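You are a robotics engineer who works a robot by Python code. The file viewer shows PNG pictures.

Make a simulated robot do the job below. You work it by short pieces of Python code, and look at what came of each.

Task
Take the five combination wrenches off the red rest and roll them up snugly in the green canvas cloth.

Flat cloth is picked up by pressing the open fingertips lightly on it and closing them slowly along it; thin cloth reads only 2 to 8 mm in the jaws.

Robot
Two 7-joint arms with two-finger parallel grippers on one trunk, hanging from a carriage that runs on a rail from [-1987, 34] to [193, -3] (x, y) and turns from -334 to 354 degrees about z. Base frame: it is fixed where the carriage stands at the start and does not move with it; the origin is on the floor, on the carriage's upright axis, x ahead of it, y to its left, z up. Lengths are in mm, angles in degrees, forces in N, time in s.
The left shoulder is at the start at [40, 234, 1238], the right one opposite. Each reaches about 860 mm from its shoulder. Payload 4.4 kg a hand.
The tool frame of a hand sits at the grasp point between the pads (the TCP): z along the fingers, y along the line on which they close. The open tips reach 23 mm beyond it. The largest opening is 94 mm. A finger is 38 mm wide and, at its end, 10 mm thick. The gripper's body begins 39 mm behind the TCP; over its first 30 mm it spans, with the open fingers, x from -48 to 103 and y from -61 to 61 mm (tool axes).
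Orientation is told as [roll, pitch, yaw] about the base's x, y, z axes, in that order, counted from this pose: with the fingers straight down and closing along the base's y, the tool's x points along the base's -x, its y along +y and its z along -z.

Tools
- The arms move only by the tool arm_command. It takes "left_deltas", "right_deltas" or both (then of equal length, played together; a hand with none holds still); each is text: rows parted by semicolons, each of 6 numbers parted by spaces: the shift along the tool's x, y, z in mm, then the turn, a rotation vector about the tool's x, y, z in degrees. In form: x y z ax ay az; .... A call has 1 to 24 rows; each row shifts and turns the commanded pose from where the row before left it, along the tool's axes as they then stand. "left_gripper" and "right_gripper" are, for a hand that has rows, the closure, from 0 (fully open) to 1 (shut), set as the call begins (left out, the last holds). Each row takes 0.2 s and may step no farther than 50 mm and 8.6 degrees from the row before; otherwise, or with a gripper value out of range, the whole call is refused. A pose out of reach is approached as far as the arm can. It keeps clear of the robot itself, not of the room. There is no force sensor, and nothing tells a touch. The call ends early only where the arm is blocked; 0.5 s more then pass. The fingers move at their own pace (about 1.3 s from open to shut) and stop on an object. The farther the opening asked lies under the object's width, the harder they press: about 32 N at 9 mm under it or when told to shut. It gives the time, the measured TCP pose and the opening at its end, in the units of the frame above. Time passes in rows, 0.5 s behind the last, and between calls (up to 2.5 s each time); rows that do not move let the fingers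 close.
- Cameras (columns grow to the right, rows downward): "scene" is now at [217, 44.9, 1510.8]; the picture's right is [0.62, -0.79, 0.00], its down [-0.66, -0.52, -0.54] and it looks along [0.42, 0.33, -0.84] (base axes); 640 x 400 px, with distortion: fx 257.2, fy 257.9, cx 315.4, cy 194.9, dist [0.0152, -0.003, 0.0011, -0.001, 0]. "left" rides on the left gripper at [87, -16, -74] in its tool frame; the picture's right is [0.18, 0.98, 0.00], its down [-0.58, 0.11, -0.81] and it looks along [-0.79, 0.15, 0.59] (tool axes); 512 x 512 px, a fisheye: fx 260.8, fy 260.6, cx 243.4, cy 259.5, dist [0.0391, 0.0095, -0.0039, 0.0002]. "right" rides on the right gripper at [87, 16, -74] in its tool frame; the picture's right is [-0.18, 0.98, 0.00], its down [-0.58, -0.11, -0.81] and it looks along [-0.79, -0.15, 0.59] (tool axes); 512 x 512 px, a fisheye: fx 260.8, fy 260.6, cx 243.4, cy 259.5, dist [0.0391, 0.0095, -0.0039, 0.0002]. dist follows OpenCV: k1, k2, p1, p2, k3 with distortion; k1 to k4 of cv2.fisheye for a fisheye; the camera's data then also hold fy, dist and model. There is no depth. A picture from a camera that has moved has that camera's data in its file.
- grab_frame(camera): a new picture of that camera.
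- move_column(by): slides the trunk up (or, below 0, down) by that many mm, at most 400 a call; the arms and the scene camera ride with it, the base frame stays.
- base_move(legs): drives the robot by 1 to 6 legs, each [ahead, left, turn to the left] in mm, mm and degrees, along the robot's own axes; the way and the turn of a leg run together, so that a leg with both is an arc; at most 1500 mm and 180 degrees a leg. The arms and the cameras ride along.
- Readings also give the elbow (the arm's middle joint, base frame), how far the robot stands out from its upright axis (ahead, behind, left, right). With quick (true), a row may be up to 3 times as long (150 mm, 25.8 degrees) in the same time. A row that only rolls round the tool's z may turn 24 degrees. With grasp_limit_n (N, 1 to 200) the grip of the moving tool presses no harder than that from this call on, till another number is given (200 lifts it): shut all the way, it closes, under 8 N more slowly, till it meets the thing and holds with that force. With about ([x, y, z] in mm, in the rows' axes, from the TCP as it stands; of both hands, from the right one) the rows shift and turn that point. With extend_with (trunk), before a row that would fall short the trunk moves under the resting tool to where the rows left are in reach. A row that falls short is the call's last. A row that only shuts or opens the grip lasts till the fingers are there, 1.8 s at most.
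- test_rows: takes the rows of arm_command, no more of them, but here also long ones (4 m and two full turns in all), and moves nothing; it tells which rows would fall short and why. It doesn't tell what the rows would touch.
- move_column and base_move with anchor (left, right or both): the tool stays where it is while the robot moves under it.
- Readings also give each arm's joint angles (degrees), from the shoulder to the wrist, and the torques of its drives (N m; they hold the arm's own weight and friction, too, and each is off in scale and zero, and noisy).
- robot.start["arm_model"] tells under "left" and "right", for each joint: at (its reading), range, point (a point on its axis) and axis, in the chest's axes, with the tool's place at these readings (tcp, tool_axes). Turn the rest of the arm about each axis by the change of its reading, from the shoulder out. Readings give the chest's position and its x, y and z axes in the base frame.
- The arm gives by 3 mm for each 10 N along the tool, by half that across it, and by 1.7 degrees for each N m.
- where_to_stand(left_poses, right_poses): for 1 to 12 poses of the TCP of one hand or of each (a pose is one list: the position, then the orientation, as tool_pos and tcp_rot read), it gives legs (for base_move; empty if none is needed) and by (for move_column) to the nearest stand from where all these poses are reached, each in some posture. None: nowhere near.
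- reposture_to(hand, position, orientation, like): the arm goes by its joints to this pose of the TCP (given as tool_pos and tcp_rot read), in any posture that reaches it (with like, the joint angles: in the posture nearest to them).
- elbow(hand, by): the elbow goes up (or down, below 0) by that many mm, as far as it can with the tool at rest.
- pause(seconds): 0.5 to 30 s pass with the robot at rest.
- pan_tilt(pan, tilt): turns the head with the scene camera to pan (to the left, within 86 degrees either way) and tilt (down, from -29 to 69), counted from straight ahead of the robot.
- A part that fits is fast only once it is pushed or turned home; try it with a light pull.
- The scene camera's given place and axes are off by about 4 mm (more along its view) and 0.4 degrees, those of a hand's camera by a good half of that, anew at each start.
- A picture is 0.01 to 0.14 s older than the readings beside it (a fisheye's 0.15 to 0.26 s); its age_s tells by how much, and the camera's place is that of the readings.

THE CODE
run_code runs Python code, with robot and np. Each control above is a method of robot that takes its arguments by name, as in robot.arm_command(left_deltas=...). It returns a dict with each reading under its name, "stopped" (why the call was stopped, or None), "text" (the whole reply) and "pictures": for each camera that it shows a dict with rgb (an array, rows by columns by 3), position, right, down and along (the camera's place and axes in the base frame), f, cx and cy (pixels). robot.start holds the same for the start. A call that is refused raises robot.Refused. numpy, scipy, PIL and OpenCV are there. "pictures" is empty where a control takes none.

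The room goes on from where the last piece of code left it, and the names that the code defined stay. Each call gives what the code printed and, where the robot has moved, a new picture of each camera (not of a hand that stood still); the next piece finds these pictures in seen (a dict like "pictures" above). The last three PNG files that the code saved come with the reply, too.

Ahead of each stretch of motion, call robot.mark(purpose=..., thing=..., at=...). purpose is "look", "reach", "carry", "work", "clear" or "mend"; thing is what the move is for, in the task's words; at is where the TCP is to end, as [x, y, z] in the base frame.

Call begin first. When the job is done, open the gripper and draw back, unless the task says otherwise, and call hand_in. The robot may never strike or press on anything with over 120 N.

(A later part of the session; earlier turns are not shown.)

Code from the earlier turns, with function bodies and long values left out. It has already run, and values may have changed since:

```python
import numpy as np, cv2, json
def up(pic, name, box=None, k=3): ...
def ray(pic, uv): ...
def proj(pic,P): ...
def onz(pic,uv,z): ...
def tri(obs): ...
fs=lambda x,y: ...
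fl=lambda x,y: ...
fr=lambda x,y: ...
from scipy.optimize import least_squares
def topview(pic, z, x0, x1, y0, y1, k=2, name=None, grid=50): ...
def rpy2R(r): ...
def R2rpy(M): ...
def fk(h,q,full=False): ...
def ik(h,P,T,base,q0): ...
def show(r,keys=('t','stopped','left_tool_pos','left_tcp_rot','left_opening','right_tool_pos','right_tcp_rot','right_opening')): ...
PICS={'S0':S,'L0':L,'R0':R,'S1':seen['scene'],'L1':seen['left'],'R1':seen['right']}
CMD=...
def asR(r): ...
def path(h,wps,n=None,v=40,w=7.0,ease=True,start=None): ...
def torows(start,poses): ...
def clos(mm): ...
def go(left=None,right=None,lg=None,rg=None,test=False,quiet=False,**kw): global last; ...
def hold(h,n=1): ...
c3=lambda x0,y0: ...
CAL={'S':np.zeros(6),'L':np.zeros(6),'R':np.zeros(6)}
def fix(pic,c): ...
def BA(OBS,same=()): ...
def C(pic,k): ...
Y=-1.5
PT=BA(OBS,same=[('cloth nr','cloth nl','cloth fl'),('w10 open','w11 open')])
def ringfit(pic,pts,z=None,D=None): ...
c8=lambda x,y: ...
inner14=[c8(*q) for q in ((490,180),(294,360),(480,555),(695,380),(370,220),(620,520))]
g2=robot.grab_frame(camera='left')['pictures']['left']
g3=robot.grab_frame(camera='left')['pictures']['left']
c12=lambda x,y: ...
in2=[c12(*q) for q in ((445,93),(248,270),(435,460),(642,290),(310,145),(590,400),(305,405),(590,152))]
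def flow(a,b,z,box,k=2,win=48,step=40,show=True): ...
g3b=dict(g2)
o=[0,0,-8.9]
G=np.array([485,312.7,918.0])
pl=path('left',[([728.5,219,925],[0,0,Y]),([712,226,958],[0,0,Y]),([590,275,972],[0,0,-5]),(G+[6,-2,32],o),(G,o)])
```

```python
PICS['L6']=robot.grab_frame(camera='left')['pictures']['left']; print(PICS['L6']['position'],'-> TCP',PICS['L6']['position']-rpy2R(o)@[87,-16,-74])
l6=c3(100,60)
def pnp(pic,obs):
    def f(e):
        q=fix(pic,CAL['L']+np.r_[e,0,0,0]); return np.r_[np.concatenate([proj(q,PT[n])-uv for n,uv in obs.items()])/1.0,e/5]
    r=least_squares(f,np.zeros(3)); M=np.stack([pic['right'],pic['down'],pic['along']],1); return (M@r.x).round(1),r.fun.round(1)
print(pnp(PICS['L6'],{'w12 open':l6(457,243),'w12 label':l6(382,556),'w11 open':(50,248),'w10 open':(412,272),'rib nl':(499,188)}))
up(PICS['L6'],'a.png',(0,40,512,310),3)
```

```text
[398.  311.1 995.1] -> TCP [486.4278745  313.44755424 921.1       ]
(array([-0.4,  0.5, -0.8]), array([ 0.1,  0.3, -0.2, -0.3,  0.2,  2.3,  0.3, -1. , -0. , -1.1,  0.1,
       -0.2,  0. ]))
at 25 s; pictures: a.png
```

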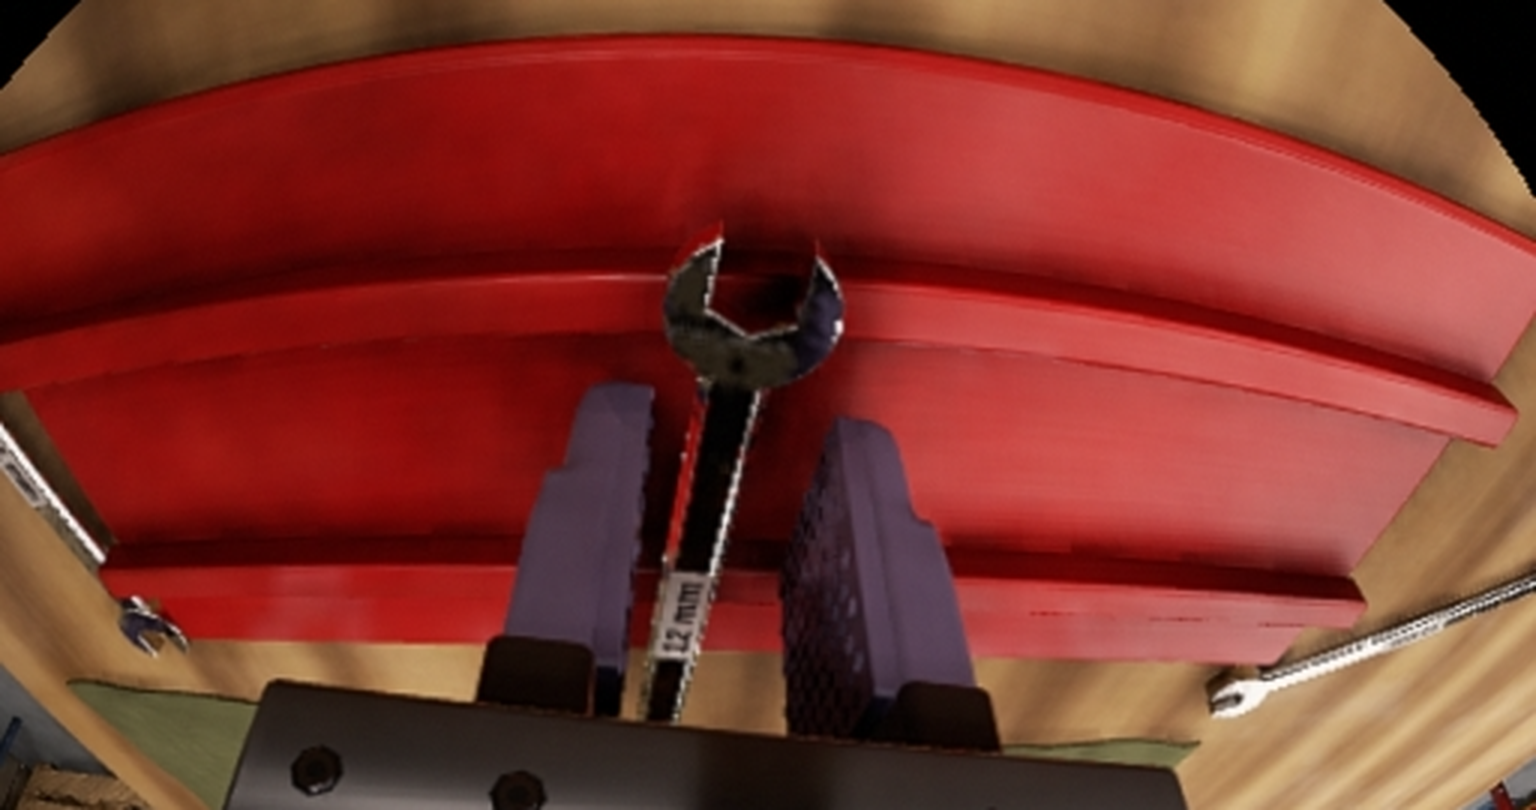

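```python
G=np.array([485,311.5,915.0])
r=go([(G,rpy2R(o))]*4,lg=1.0)
g=robot.grab_frame(camera='left')['pictures']['left']; print('TCP',g['position']-rpy2R(o)@[87,-16,-74])
up(g,'a.png',(150,90,350,300),5)
```

```text
t 26.8 n 4 left pos [487.9, 315.0, 921.2] rot [0.2, -0.7, -8.8] open 9.3 err [2.9 3.5 6.2] q [48.0, 48.0, -69.0, 124.0, 61.0, -95.0, 41.0] tq [9.73, 2.41, 2.94, 1.53, 0.58, 0.05, 0.12]
TCP [486.7278745  314.24755424 919.9       ]
at 27 s; pictures: scene, left, a.png
```

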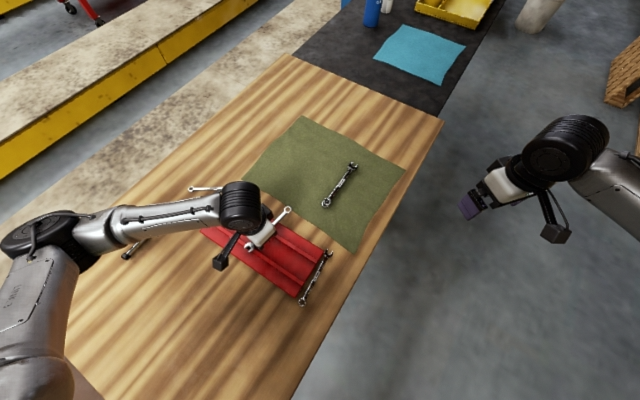

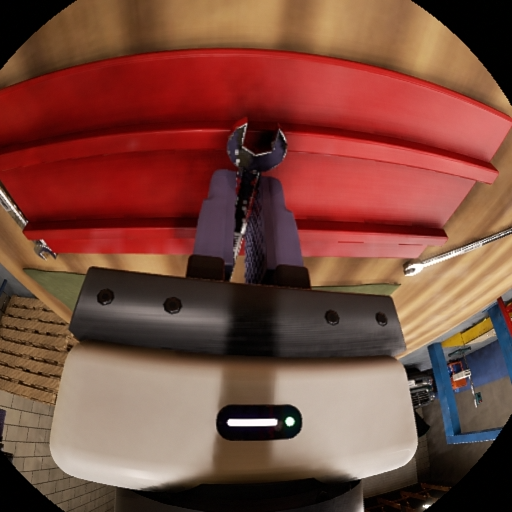

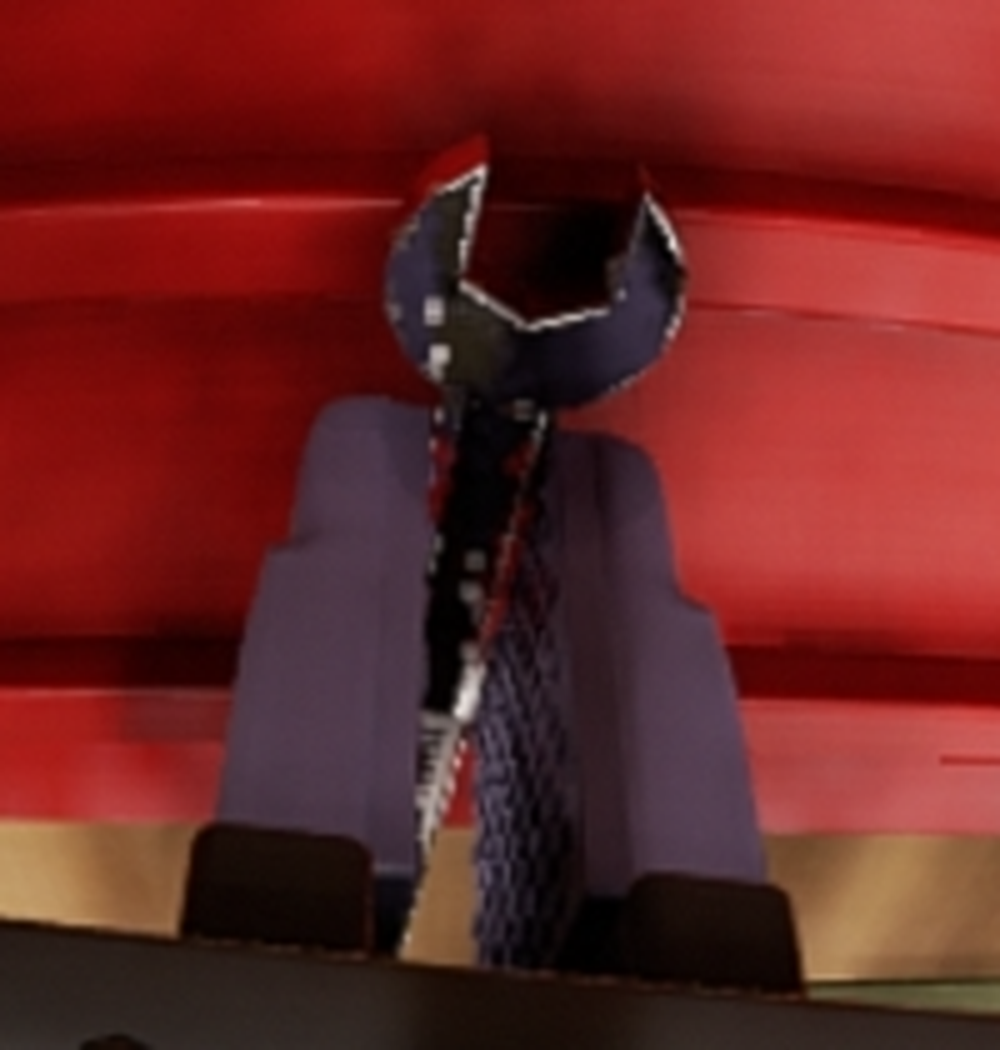

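```python
robot.mark(purpose='carry',thing='12 mm combination wrench',at=[699.5,226,919])
pl=path('left',[([486,312.5,945],o),([570,282,970],[0,0,-6]),([690,230,955],[0,0,Y]),([699.5,226,928],[0,0,Y])])
pl+=[(np.array([699.5,226,z]),rpy2R([0,0,Y])) for z in (923,921)]
r=go(pl)
g=robot.grab_frame(camera='left')['pictures']['left']; print('TCP',g['position']-CMD['left'][1]@[87,-16,-74])
up(g,'a.png',(150,60,350,300),5)
topview(C(seen['scene'],'S'),884,380,620,90,600,2.5,'b.png',grid=20);
```

```text
t 29.3 n 11 left pos [698.7, 225.4, 920.0] rot [0.0, 0.0, -1.4] open 9.2 err [-0.8 -0.6 -1. ] q [61.0, 15.0, -70.0, 80.0, 60.0, -95.0, 37.0] tq [22.18, -1.84, 7.72, 3.08, -0.13, -0.13, 0.12]
TCP [698.58926175 223.51705035 920.30027392]
at 29 s; pictures: scene, left, a.png, b.png
```

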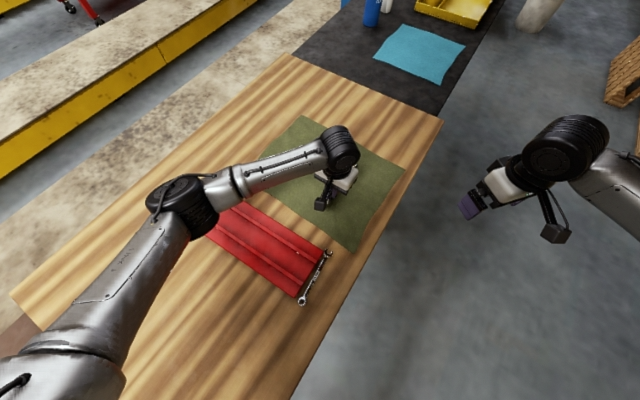

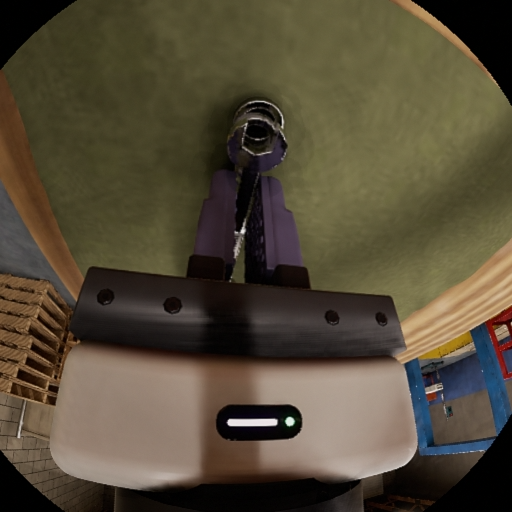

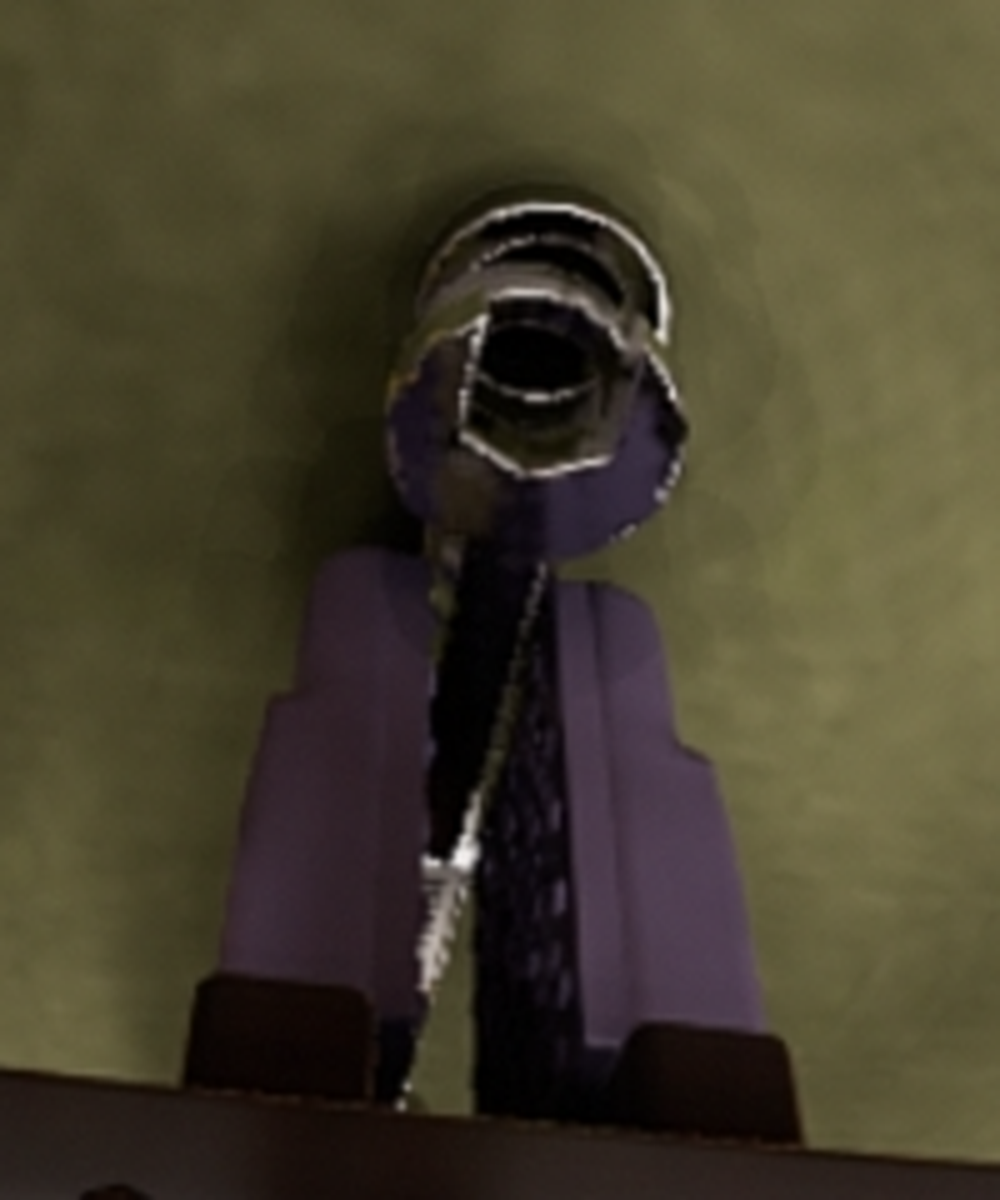

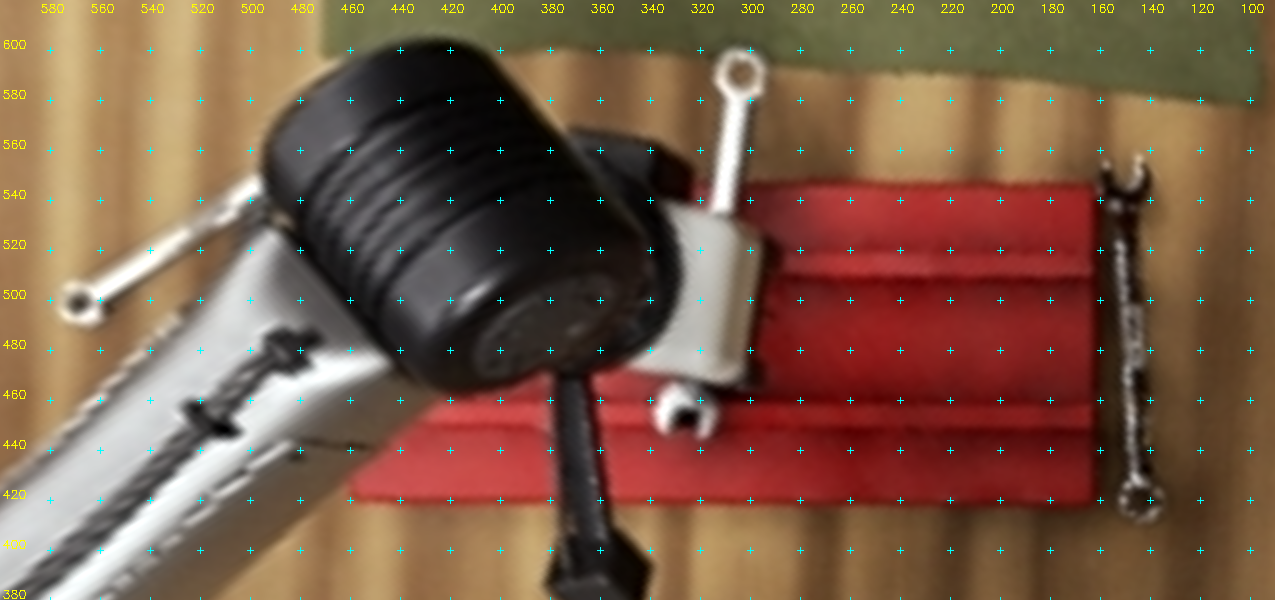

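```python
r=go([(np.array([699.5,226,919.2]),rpy2R([0,0,Y]))])
robot.mark(purpose='clear',thing='12 mm combination wrench',at=[699.5,226,919])
r=go(hold('left'),lg=clos(22))
g=robot.grab_frame(camera='left')['pictures']['left']; print('TCP',g['position']-CMD['left'][1]@[87,-16,-74])
up(g,'a.png',(150,60,350,300),5)
```

```text
t 29.8 n 1 left pos [698.7, 225.1, 919.3] rot [0.0, 0.0, -1.4] open 9.2 err [-0.8 -0.9  0.1] q [61.0, 15.0, -70.0, 80.0, 60.0, -95.0, 37.0] tq [22.3, -1.76, 7.95, 2.93, -0.18, -0.14, 0.14]
t 30.6 n 1 left pos [698.7, 225.0, 919.3] rot [0.0, 0.0, -1.4] open 22.1 err [-0.8 -1.   0.1] q [61.0, 15.0, -70.0, 80.0, 60.0, -95.0, 37.0] tq [22.15, -1.67, 7.8, 2.68, -0.03, -0.22, 0.15]
TCP [698.48926175 224.51705035 918.20027392]
at 31 s; pictures: scene, left, a.png
```

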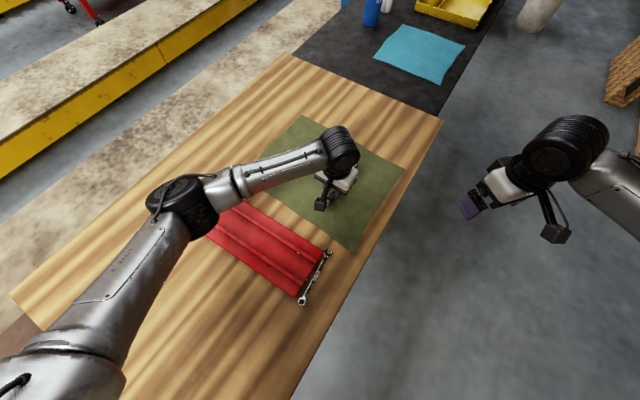

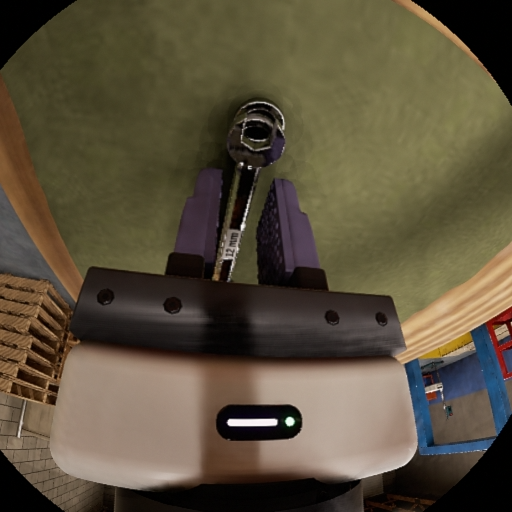

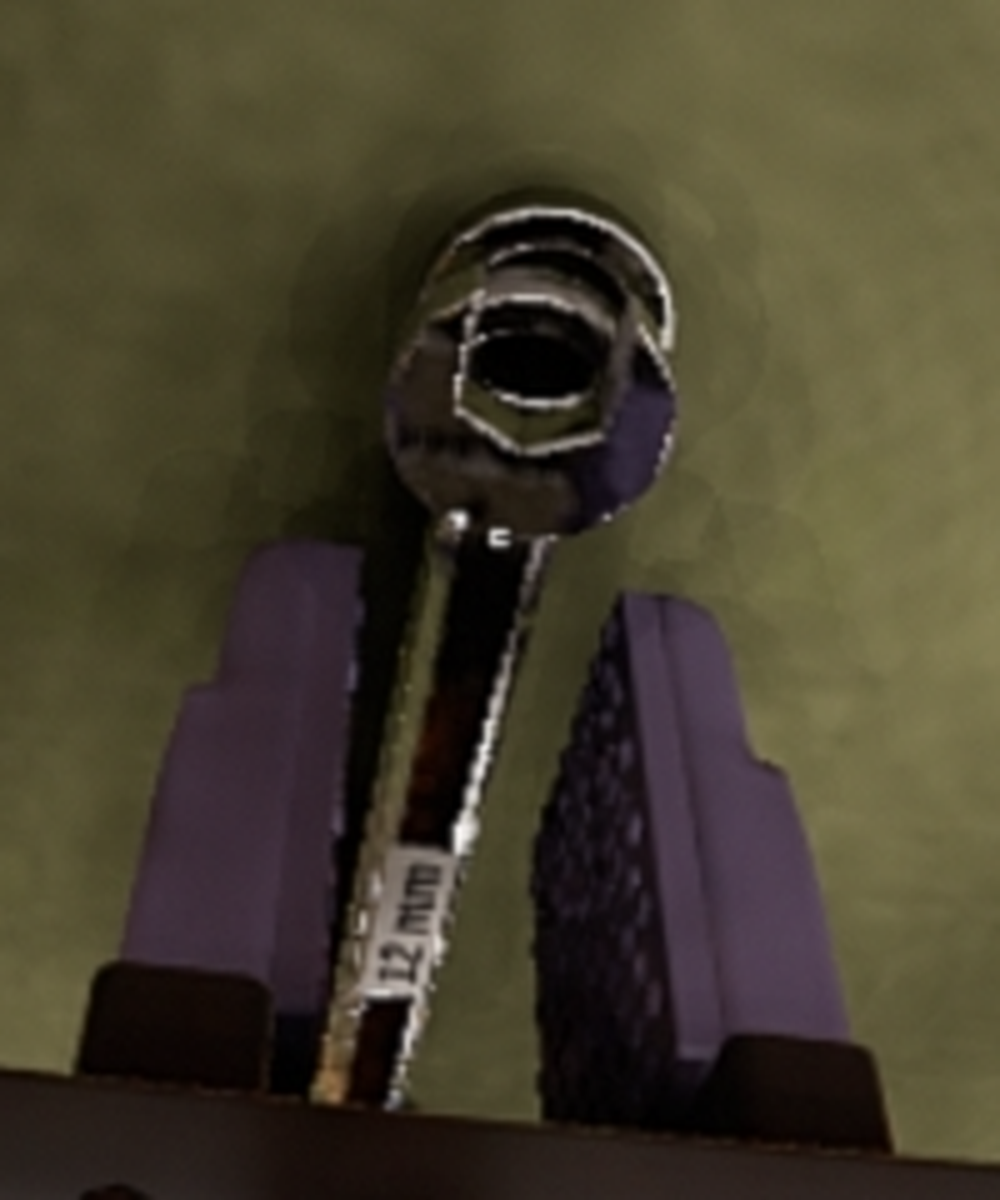

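```python
o=[0,0,3.0]; G=np.array([484,146,930.0])
robot.mark(purpose='reach',thing='11 mm combination wrench',at=[484,146,902])
pl=path('left',[([698,225,938],[0,0,Y]),([675,215,962],[0,0,Y]),([560,170,965],[0,0,2]),(G+[5,1,14],o),(G,o)])
go(pl,test=True)
r=go(pl,lg=clos(18))
PICS['L7']=g=robot.grab_frame(camera='left')['pictures']['left']; print('TCP',g['position']-CMD['left'][1]@[87,-16,-74])
up(g,'a.png',(150,30,400,300),4)
topview(C(g,'L'),883,400,570,110,200,7,'b.png',grid=10);
```

```text
9 every row is in reach
t 33.0 n 9 left pos [484.4, 146.2, 930.0] rot [0.1, 0.0, 2.9] open 18.5 err [0.4 0.2 0. ] q [59.0, 25.0, -85.0, 125.0, 62.0, -99.0, 80.0] tq [16.63, -0.94, 7.58, 2.22, 0.05, -0.18, 0.09]
TCP [484.64361508 146.53122397 929.3002355 ]
at 33 s; pictures: scene, left, a.png, b.png
```

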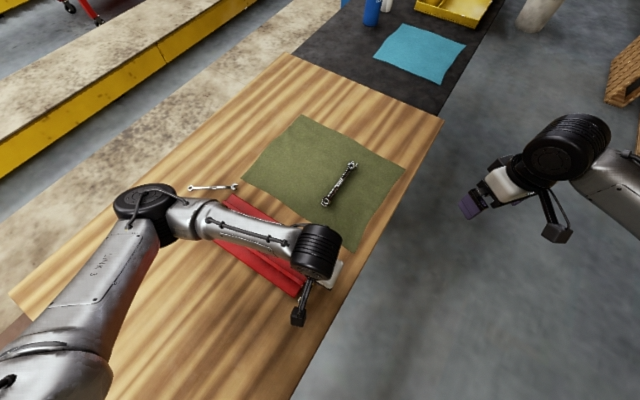

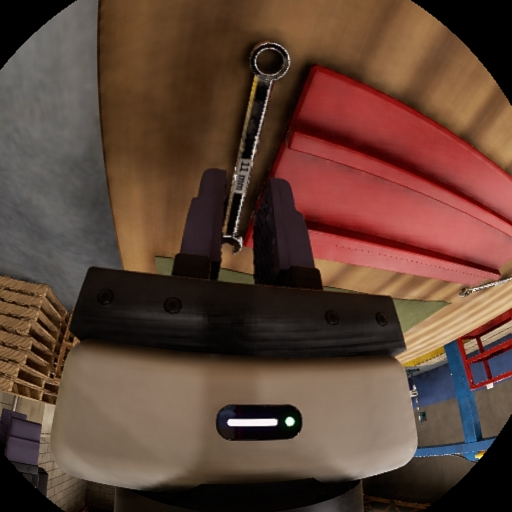

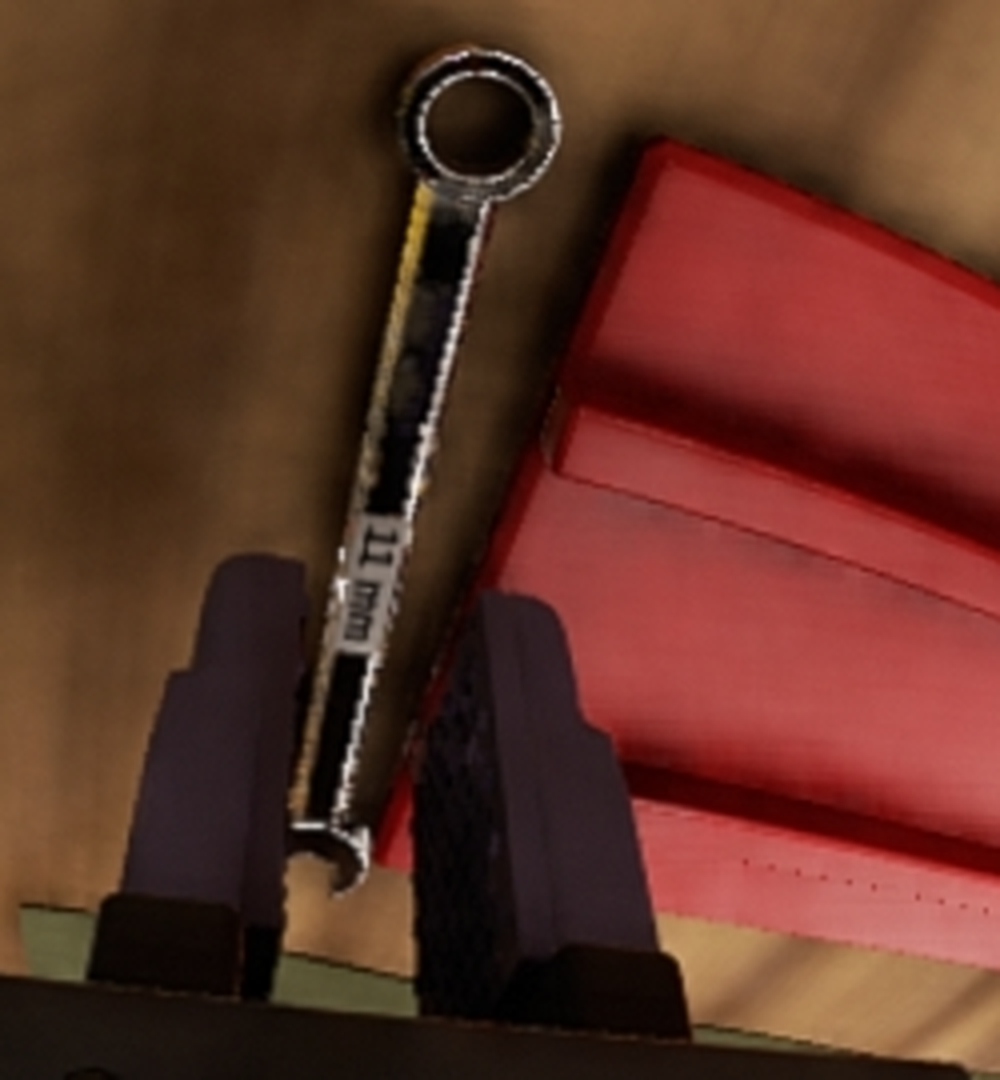

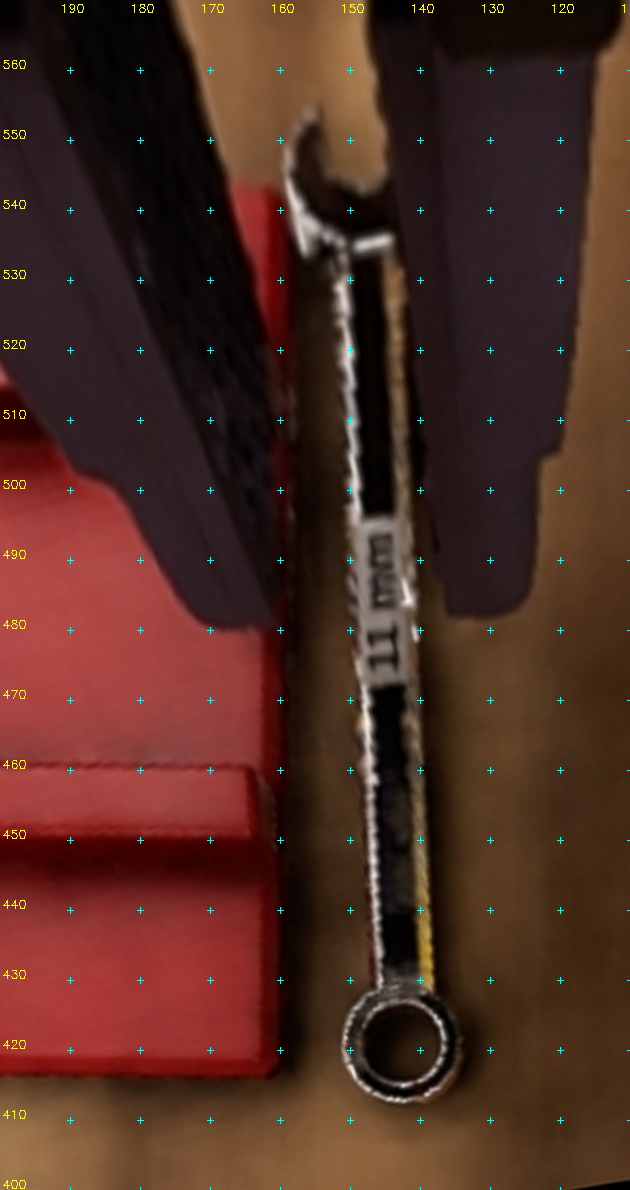

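```python
o=[0,0,2.6]
robot.mark(purpose='mend',thing='red rest',at=[499,151,911.5])
pl=path('left',[([497,138.5,922],o),([499,138.5,911.5],o)],n=3)
pl+=[(np.array([499,y,911.5]),rpy2R(o)) for y in (142,146,150.5)]
r=go(pl)
robot.mark(purpose='reach',thing='11 mm combination wrench',at=[488,146.6,903])
r=go(path('left',[([490,146.6,910],o),([488,146.6,904],o)],n=3))
PICS['L8']=g=robot.grab_frame(camera='left')['pictures']['left']; print('TCP',g['position']-CMD['left'][1]@[87,-16,-74])
up(g,'a.png',(150,30,400,300),4)
```

```text
t 34.6 n 6 left pos [500.0, 151.1, 912.4] rot [0.0, 0.0, 2.9] open 18.5 err [1.  0.6 0.9] q [58.0, 25.0, -86.0, 121.0, 60.0, -96.0, 76.0] tq [16.48, -0.88, 7.32, 2.83, -0.09, -0.24, 0.09]
t 35.6 n 3 left pos [490.1, 145.5, 905.0] rot [0.1, 0.0, 2.9] open 18.5 err [ 2.1 -1.1  1. ] q [57.0, 25.0, -87.0, 122.0, 59.0, -96.0, 78.0] tq [15.95, -1.29, 6.8, 3.06, -0.18, -0.14, 0.15]
TCP [488.9848546  144.03003277 905.30023898]
at 36 s; pictures: scene, left, a.png
```

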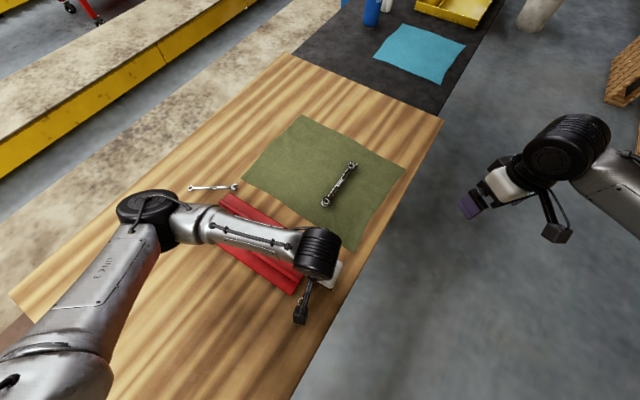

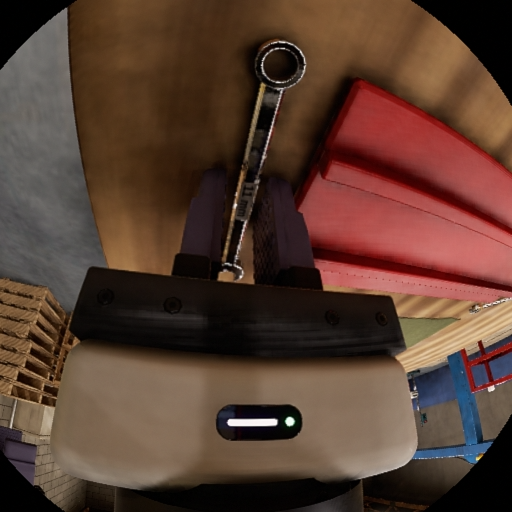

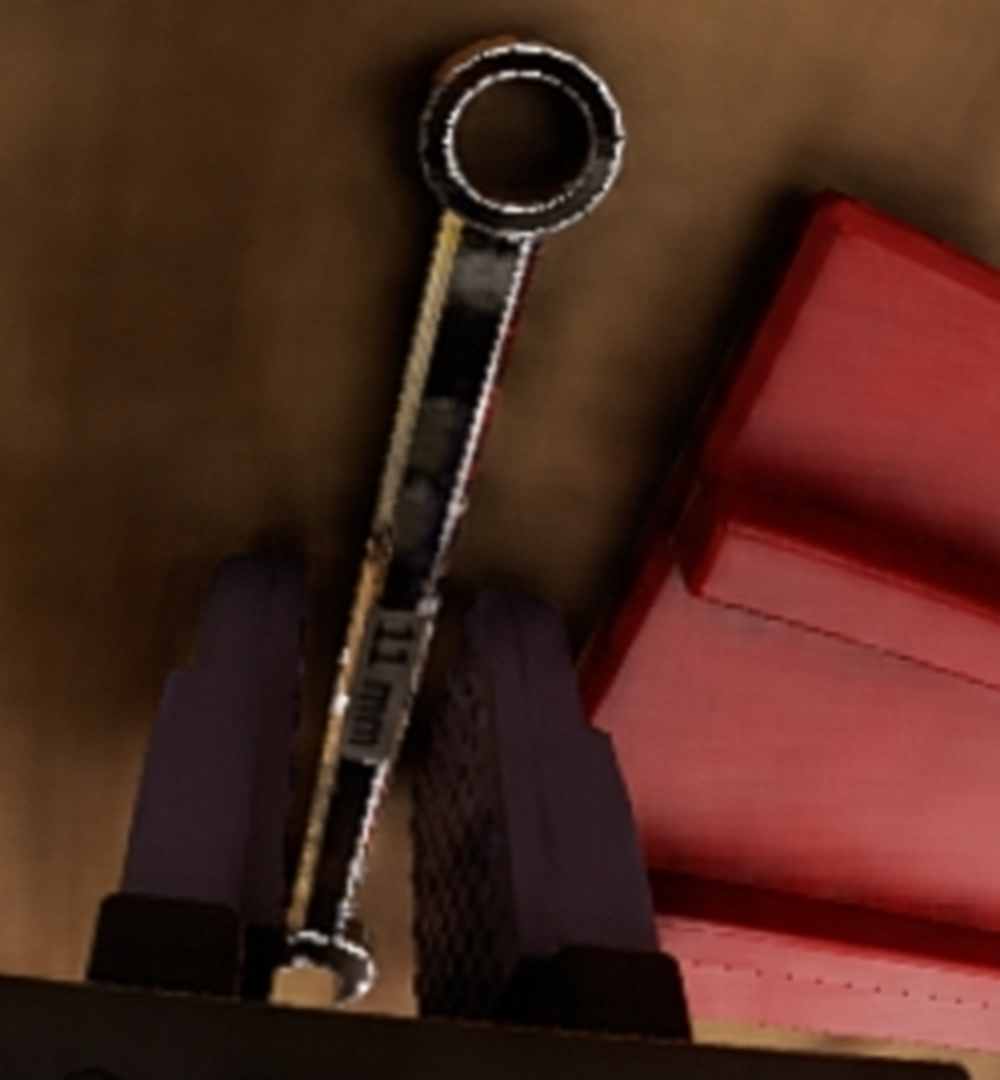

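```python
r=go([(np.array([488,146.8,901.0]),rpy2R(o))])
g=robot.grab_frame(camera='left')['pictures']['left']; print('TCP',g['position']-CMD['left'][1]@[87,-16,-74])
def relmove(a,b,z,box=None):
    """true camera shift from picture a to b, from the flow of the plane z under the hand (same orientation assumed)"""
    ga=cv2.cvtColor(a['rgb'].astype(np.uint8),cv2.COLOR_RGB2GRAY); gb=cv2.cvtColor(b['rgb'].astype(np.uint8),cv2.COLOR_RGB2GRAY)
    m=np.zeros_like(ga); m[20:165,90:440]=1; m[165:250,320:470]=1; m[165:250,90:170]=1
    p=cv2.goodFeaturesToTrack(ga,150,0.005,6,mask=m); q,st,_=cv2.calcOpticalFlowPyrLK(ga,gb,p,None,winSize=(21,21),maxLevel=2)
    p=p[st[:,0]==1,0];q=q[st[:,0]==1,0]; X=onz(a,p,z)
    def f(e): 
        c=dict(a); c['position']=a['position']+e; return (proj(c,X)-q).ravel()
    return least_squares(f,np.zeros(3),loss='cauchy',f_scale=.3).x.round(2)
print(relmove(PICS['L8'],g,884)); PICS['L9']=g
```

```text
t 35.9 n 1 left pos [489.7, 146.3, 902.9] rot [0.1, 0.0, 2.8] open 18.5 err [ 1.7 -0.5  1.9] q [57.0, 25.0, -87.0, 122.0, 59.0, -96.0, 78.0] tq [14.59, -0.9, 5.9, 1.81, -0.21, -0.17, 0.14]
TCP [488.2848546  145.23003277 902.60023898]
[ 0.47  0.17 -1.02]
at 36 s; pictures: scene
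```

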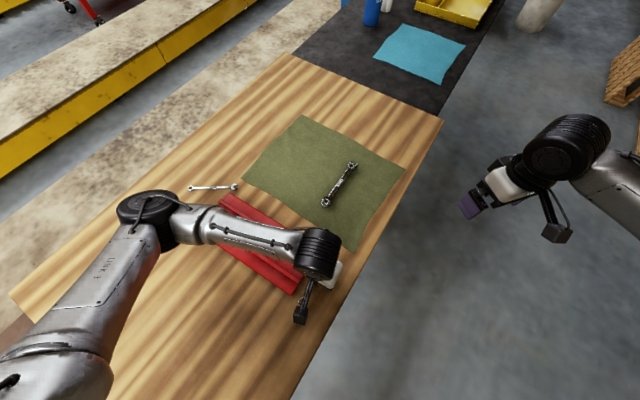

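```python
r=go([(np.array([488,146.8,902.0]),rpy2R(o))]*4,lg=1.0)
assert 6<r['left_opening']<11
robot.mark(purpose='carry',thing='11 mm combination wrench',at=[735.5,224.7,922])
pl=path('left',[([488,145.5,935],o),([560,168,965],[0,0,1.5]),([724,221,958],[0,0,Y]),([735.5,224.7,931],[0,0,Y])])
pl+=[(np.array([735.5,224.7,z]),rpy2R([0,0,Y])) for z in (925.5,923)]
r=go(pl)
g=robot.grab_frame(camera='left')['pictures']['left']; print('TCP',g['position']-CMD['left'][1]@[87,-16,-74])
up(g,'a.png',(150,30,400,300),4)
```

```text
t 37.0 n 4 left pos [488.1, 144.2, 902.5] rot [0.1, 0.0, 2.8] open 8.6 err [ 0.1 -2.6  0.5] q [57.0, 25.0, -87.0, 122.0, 59.0, -96.0, 78.0] tq [15.8, -0.81, 7.22, 2.91, -0.16, -0.23, 0.17]
t 39.7 n 12 left pos [735.8, 224.3, 923.6] rot [-0.1, -0.2, -1.3] open 8.5 err [ 0.3 -0.4  0.6] q [69.0, 12.0, -79.0, 70.0, 68.0, -88.0, 35.0] tq [23.46, -1.27, 7.69, 2.02, -0.16, -0.11, 0.2]
TCP [734.98926175 222.41705035 923.80027392]
at 40 s; pictures: scene, left, a.png
```

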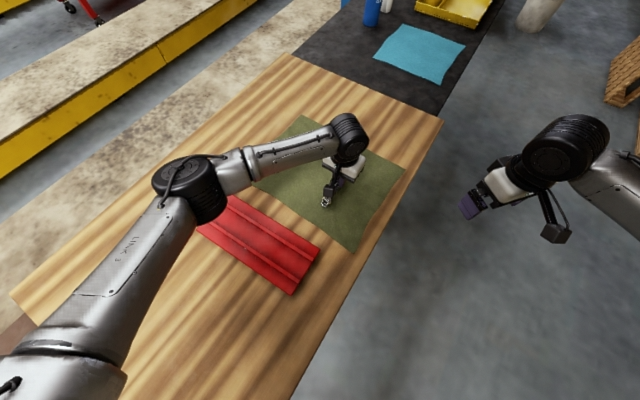

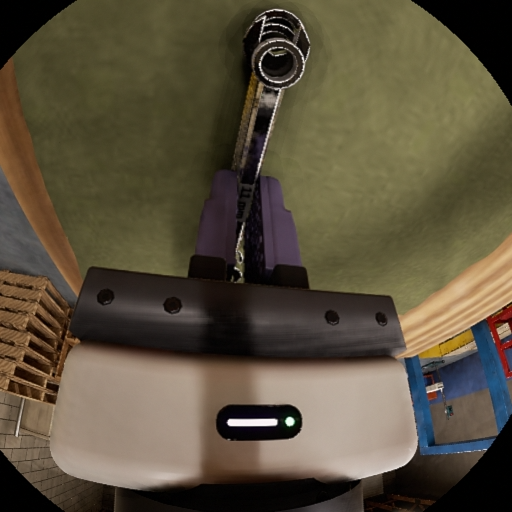

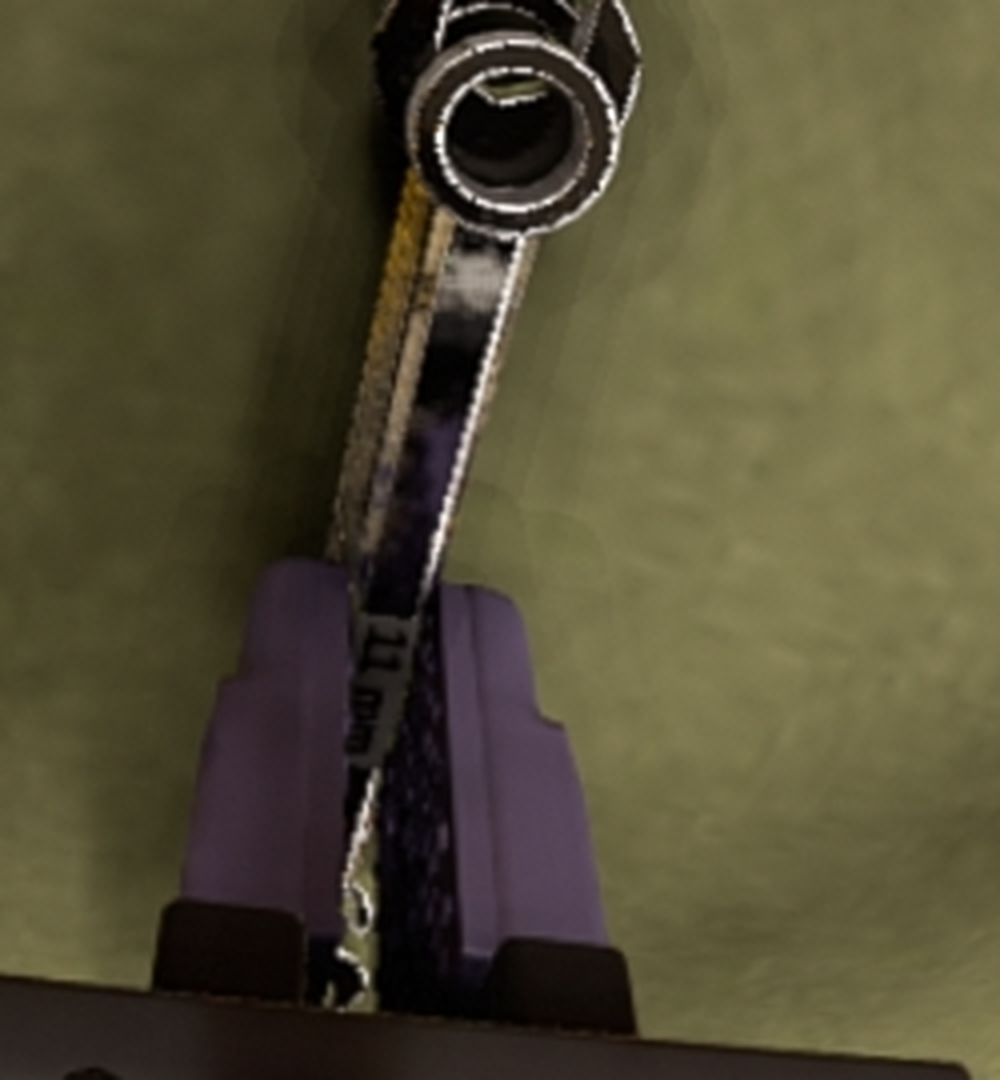

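```python
r=go([(np.array([735.5,224.0,921.6]),rpy2R([0,0,Y]))])
robot.mark(purpose='clear',thing='11 mm combination wrench',at=[735.5,224,921.6])
r=go(hold('left'),lg=clos(24))
g=robot.grab_frame(camera='left')['pictures']['left']; up(g,'a.png',(150,0,400,300),3)
o=[0,0,-56.6]; G=np.array([535,520,922.0])
robot.mark(purpose='reach',thing='10 mm combination wrench',at=[535,520,903])
pl=path('left',[([735,225,942],[0,0,Y]),([715,255,968],[0,0,-6]),([600,430,968],[0,0,-42]),(G+[3,-5,16],o),(G,o)])
r=go(pl)
PICS['L10']=g=robot.grab_frame(camera='left')['pictures']['left']; print('TCP',g['position']-CMD['left'][1]@[87,-16,-74])
topview(C(g,'L'),883,470,600,440,600,6,'b.png',grid=10);
```

```text
t 40.4 n 1 left pos [736.2, 224.5, 923.6] rot [-0.1, -0.1, -1.3] open 8.5 err [0.7 0.5 2. ] q [69.0, 12.0, -79.0, 69.0, 68.0, -88.0, 35.0] tq [22.08, -1.9, 7.22, 1.4, -0.04, -0.3, 0.19]
t 41.1 n 1 left pos [736.2, 222.7, 921.5] rot [-0.1, -0.1, -1.3] open 23.2 err [ 0.7 -1.3 -0.1] q [69.0, 12.0, -80.0, 69.0, 68.0, -88.0, 35.0] tq [23.52, -1.61, 8.05, 2.07, -0.17, -0.09, 0.24]
t 44.1 n 13 left pos [535.0, 521.5, 923.8] rot [0.0, 0.1, -56.6] open 23.2 err [0.  1.5 1.8] q [65.0, 60.0, -81.0, 97.0, 76.0, -79.0, -39.0] tq [16.79, 5.01, 8.91, 0.52, -0.22, -0.19, 0.18]
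TCP [535.54988899 522.47576927 923.40054953]
at 44 s; pictures: scene, left, a.png, b.png
```

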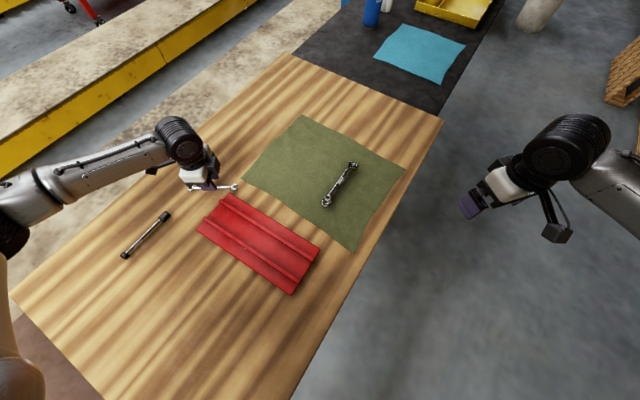

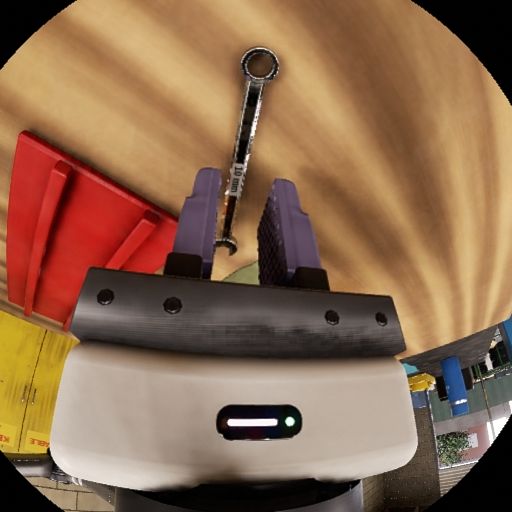

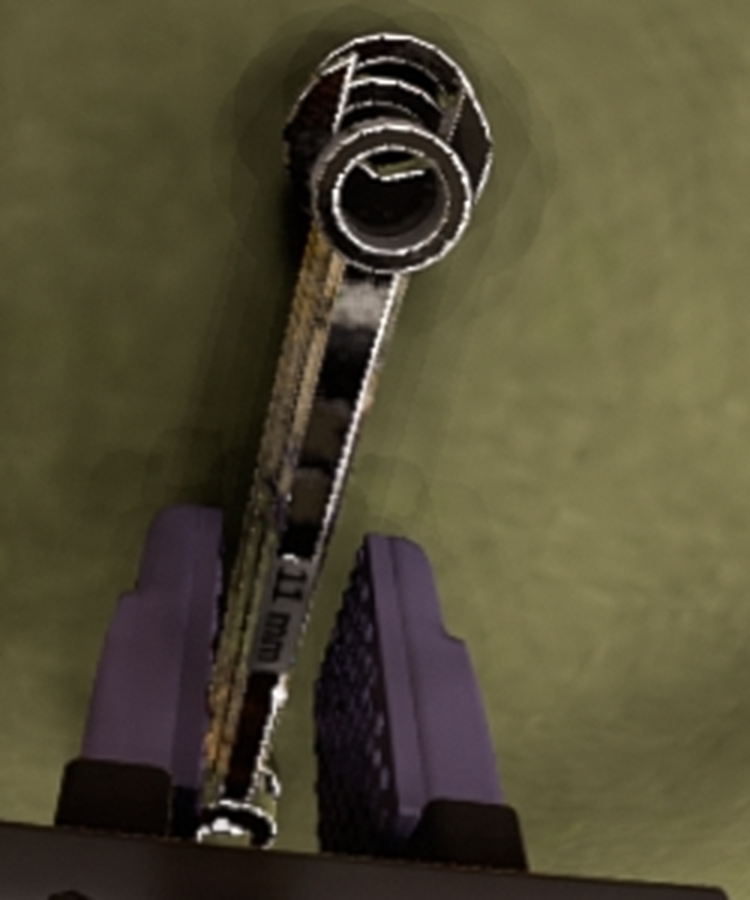

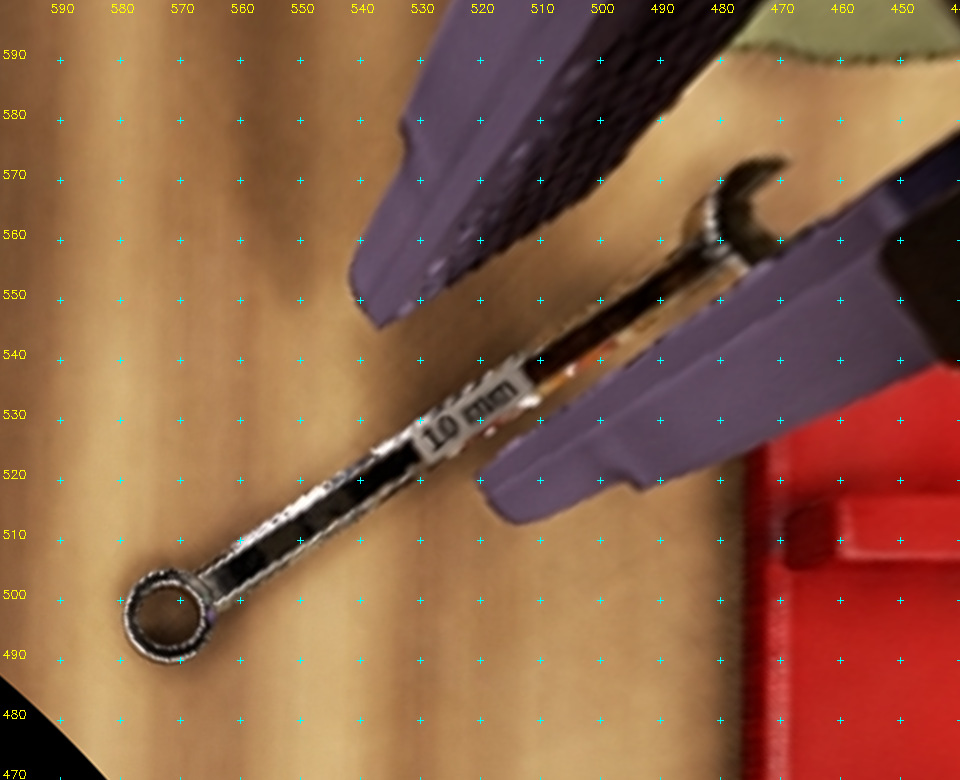

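```python
G=np.array([533.4,518.4,901.8])
r=go(path('left',[(G,o)],n=3))
r=go(hold('left'),lg=1.0)
assert 5.5<r['left_opening']<10
robot.mark(purpose='carry',thing='10 mm combination wrench',at=[734,224,927.5])
pl=path('left',[([534,517,938],o),([600,425,970],[0,0,-40]),([724,238,962],[0,0,-4]),([734,224,937],[0,0,Y])])
pl+=[(np.array([734,224,z]),rpy2R([0,0,Y])) for z in (931,928)]
r=go(pl)
g=robot.grab_frame(camera='left')['pictures']['left']; print('TCP',g['position']-CMD['left'][1]@[87,-16,-74])
up(g,'a.png',(150,0,400,300),4)
```

```text
t 45.2 n 3 left pos [533.8, 519.4, 903.3] rot [-0.2, 0.0, -56.5] open 23.2 err [0.4 1.  1.5] q [64.0, 59.0, -81.0, 96.0, 75.0, -77.0, -39.0] tq [16.89, 5.18, 8.83, 0.76, -0.12, -0.12, 0.16]
t 46.3 n 1 left pos [533.9, 519.5, 903.4] rot [-0.1, -0.1, -56.5] open 7.9 err [0.5 1.1 1.6] q [64.0, 59.0, -81.0, 96.0, 75.0, -77.0, -39.0] tq [16.44, 5.03, 9.06, 0.56, -0.08, -0.14, 0.15]
t 49.8 n 15 left pos [735.6, 223.0, 928.0] rot [0.1, -0.2, -1.7] open 7.9 err [ 1.6 -1.  -0. ] q [69.0, 12.0, -80.0, 70.0, 69.0, -88.0, 35.0] tq [22.06, -1.23, 7.15, 2.03, -0.03, -0.29, 0.22]
TCP [735.08926175 221.61705035 929.40027392]
at 50 s; pictures: scene, left, a.png
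```

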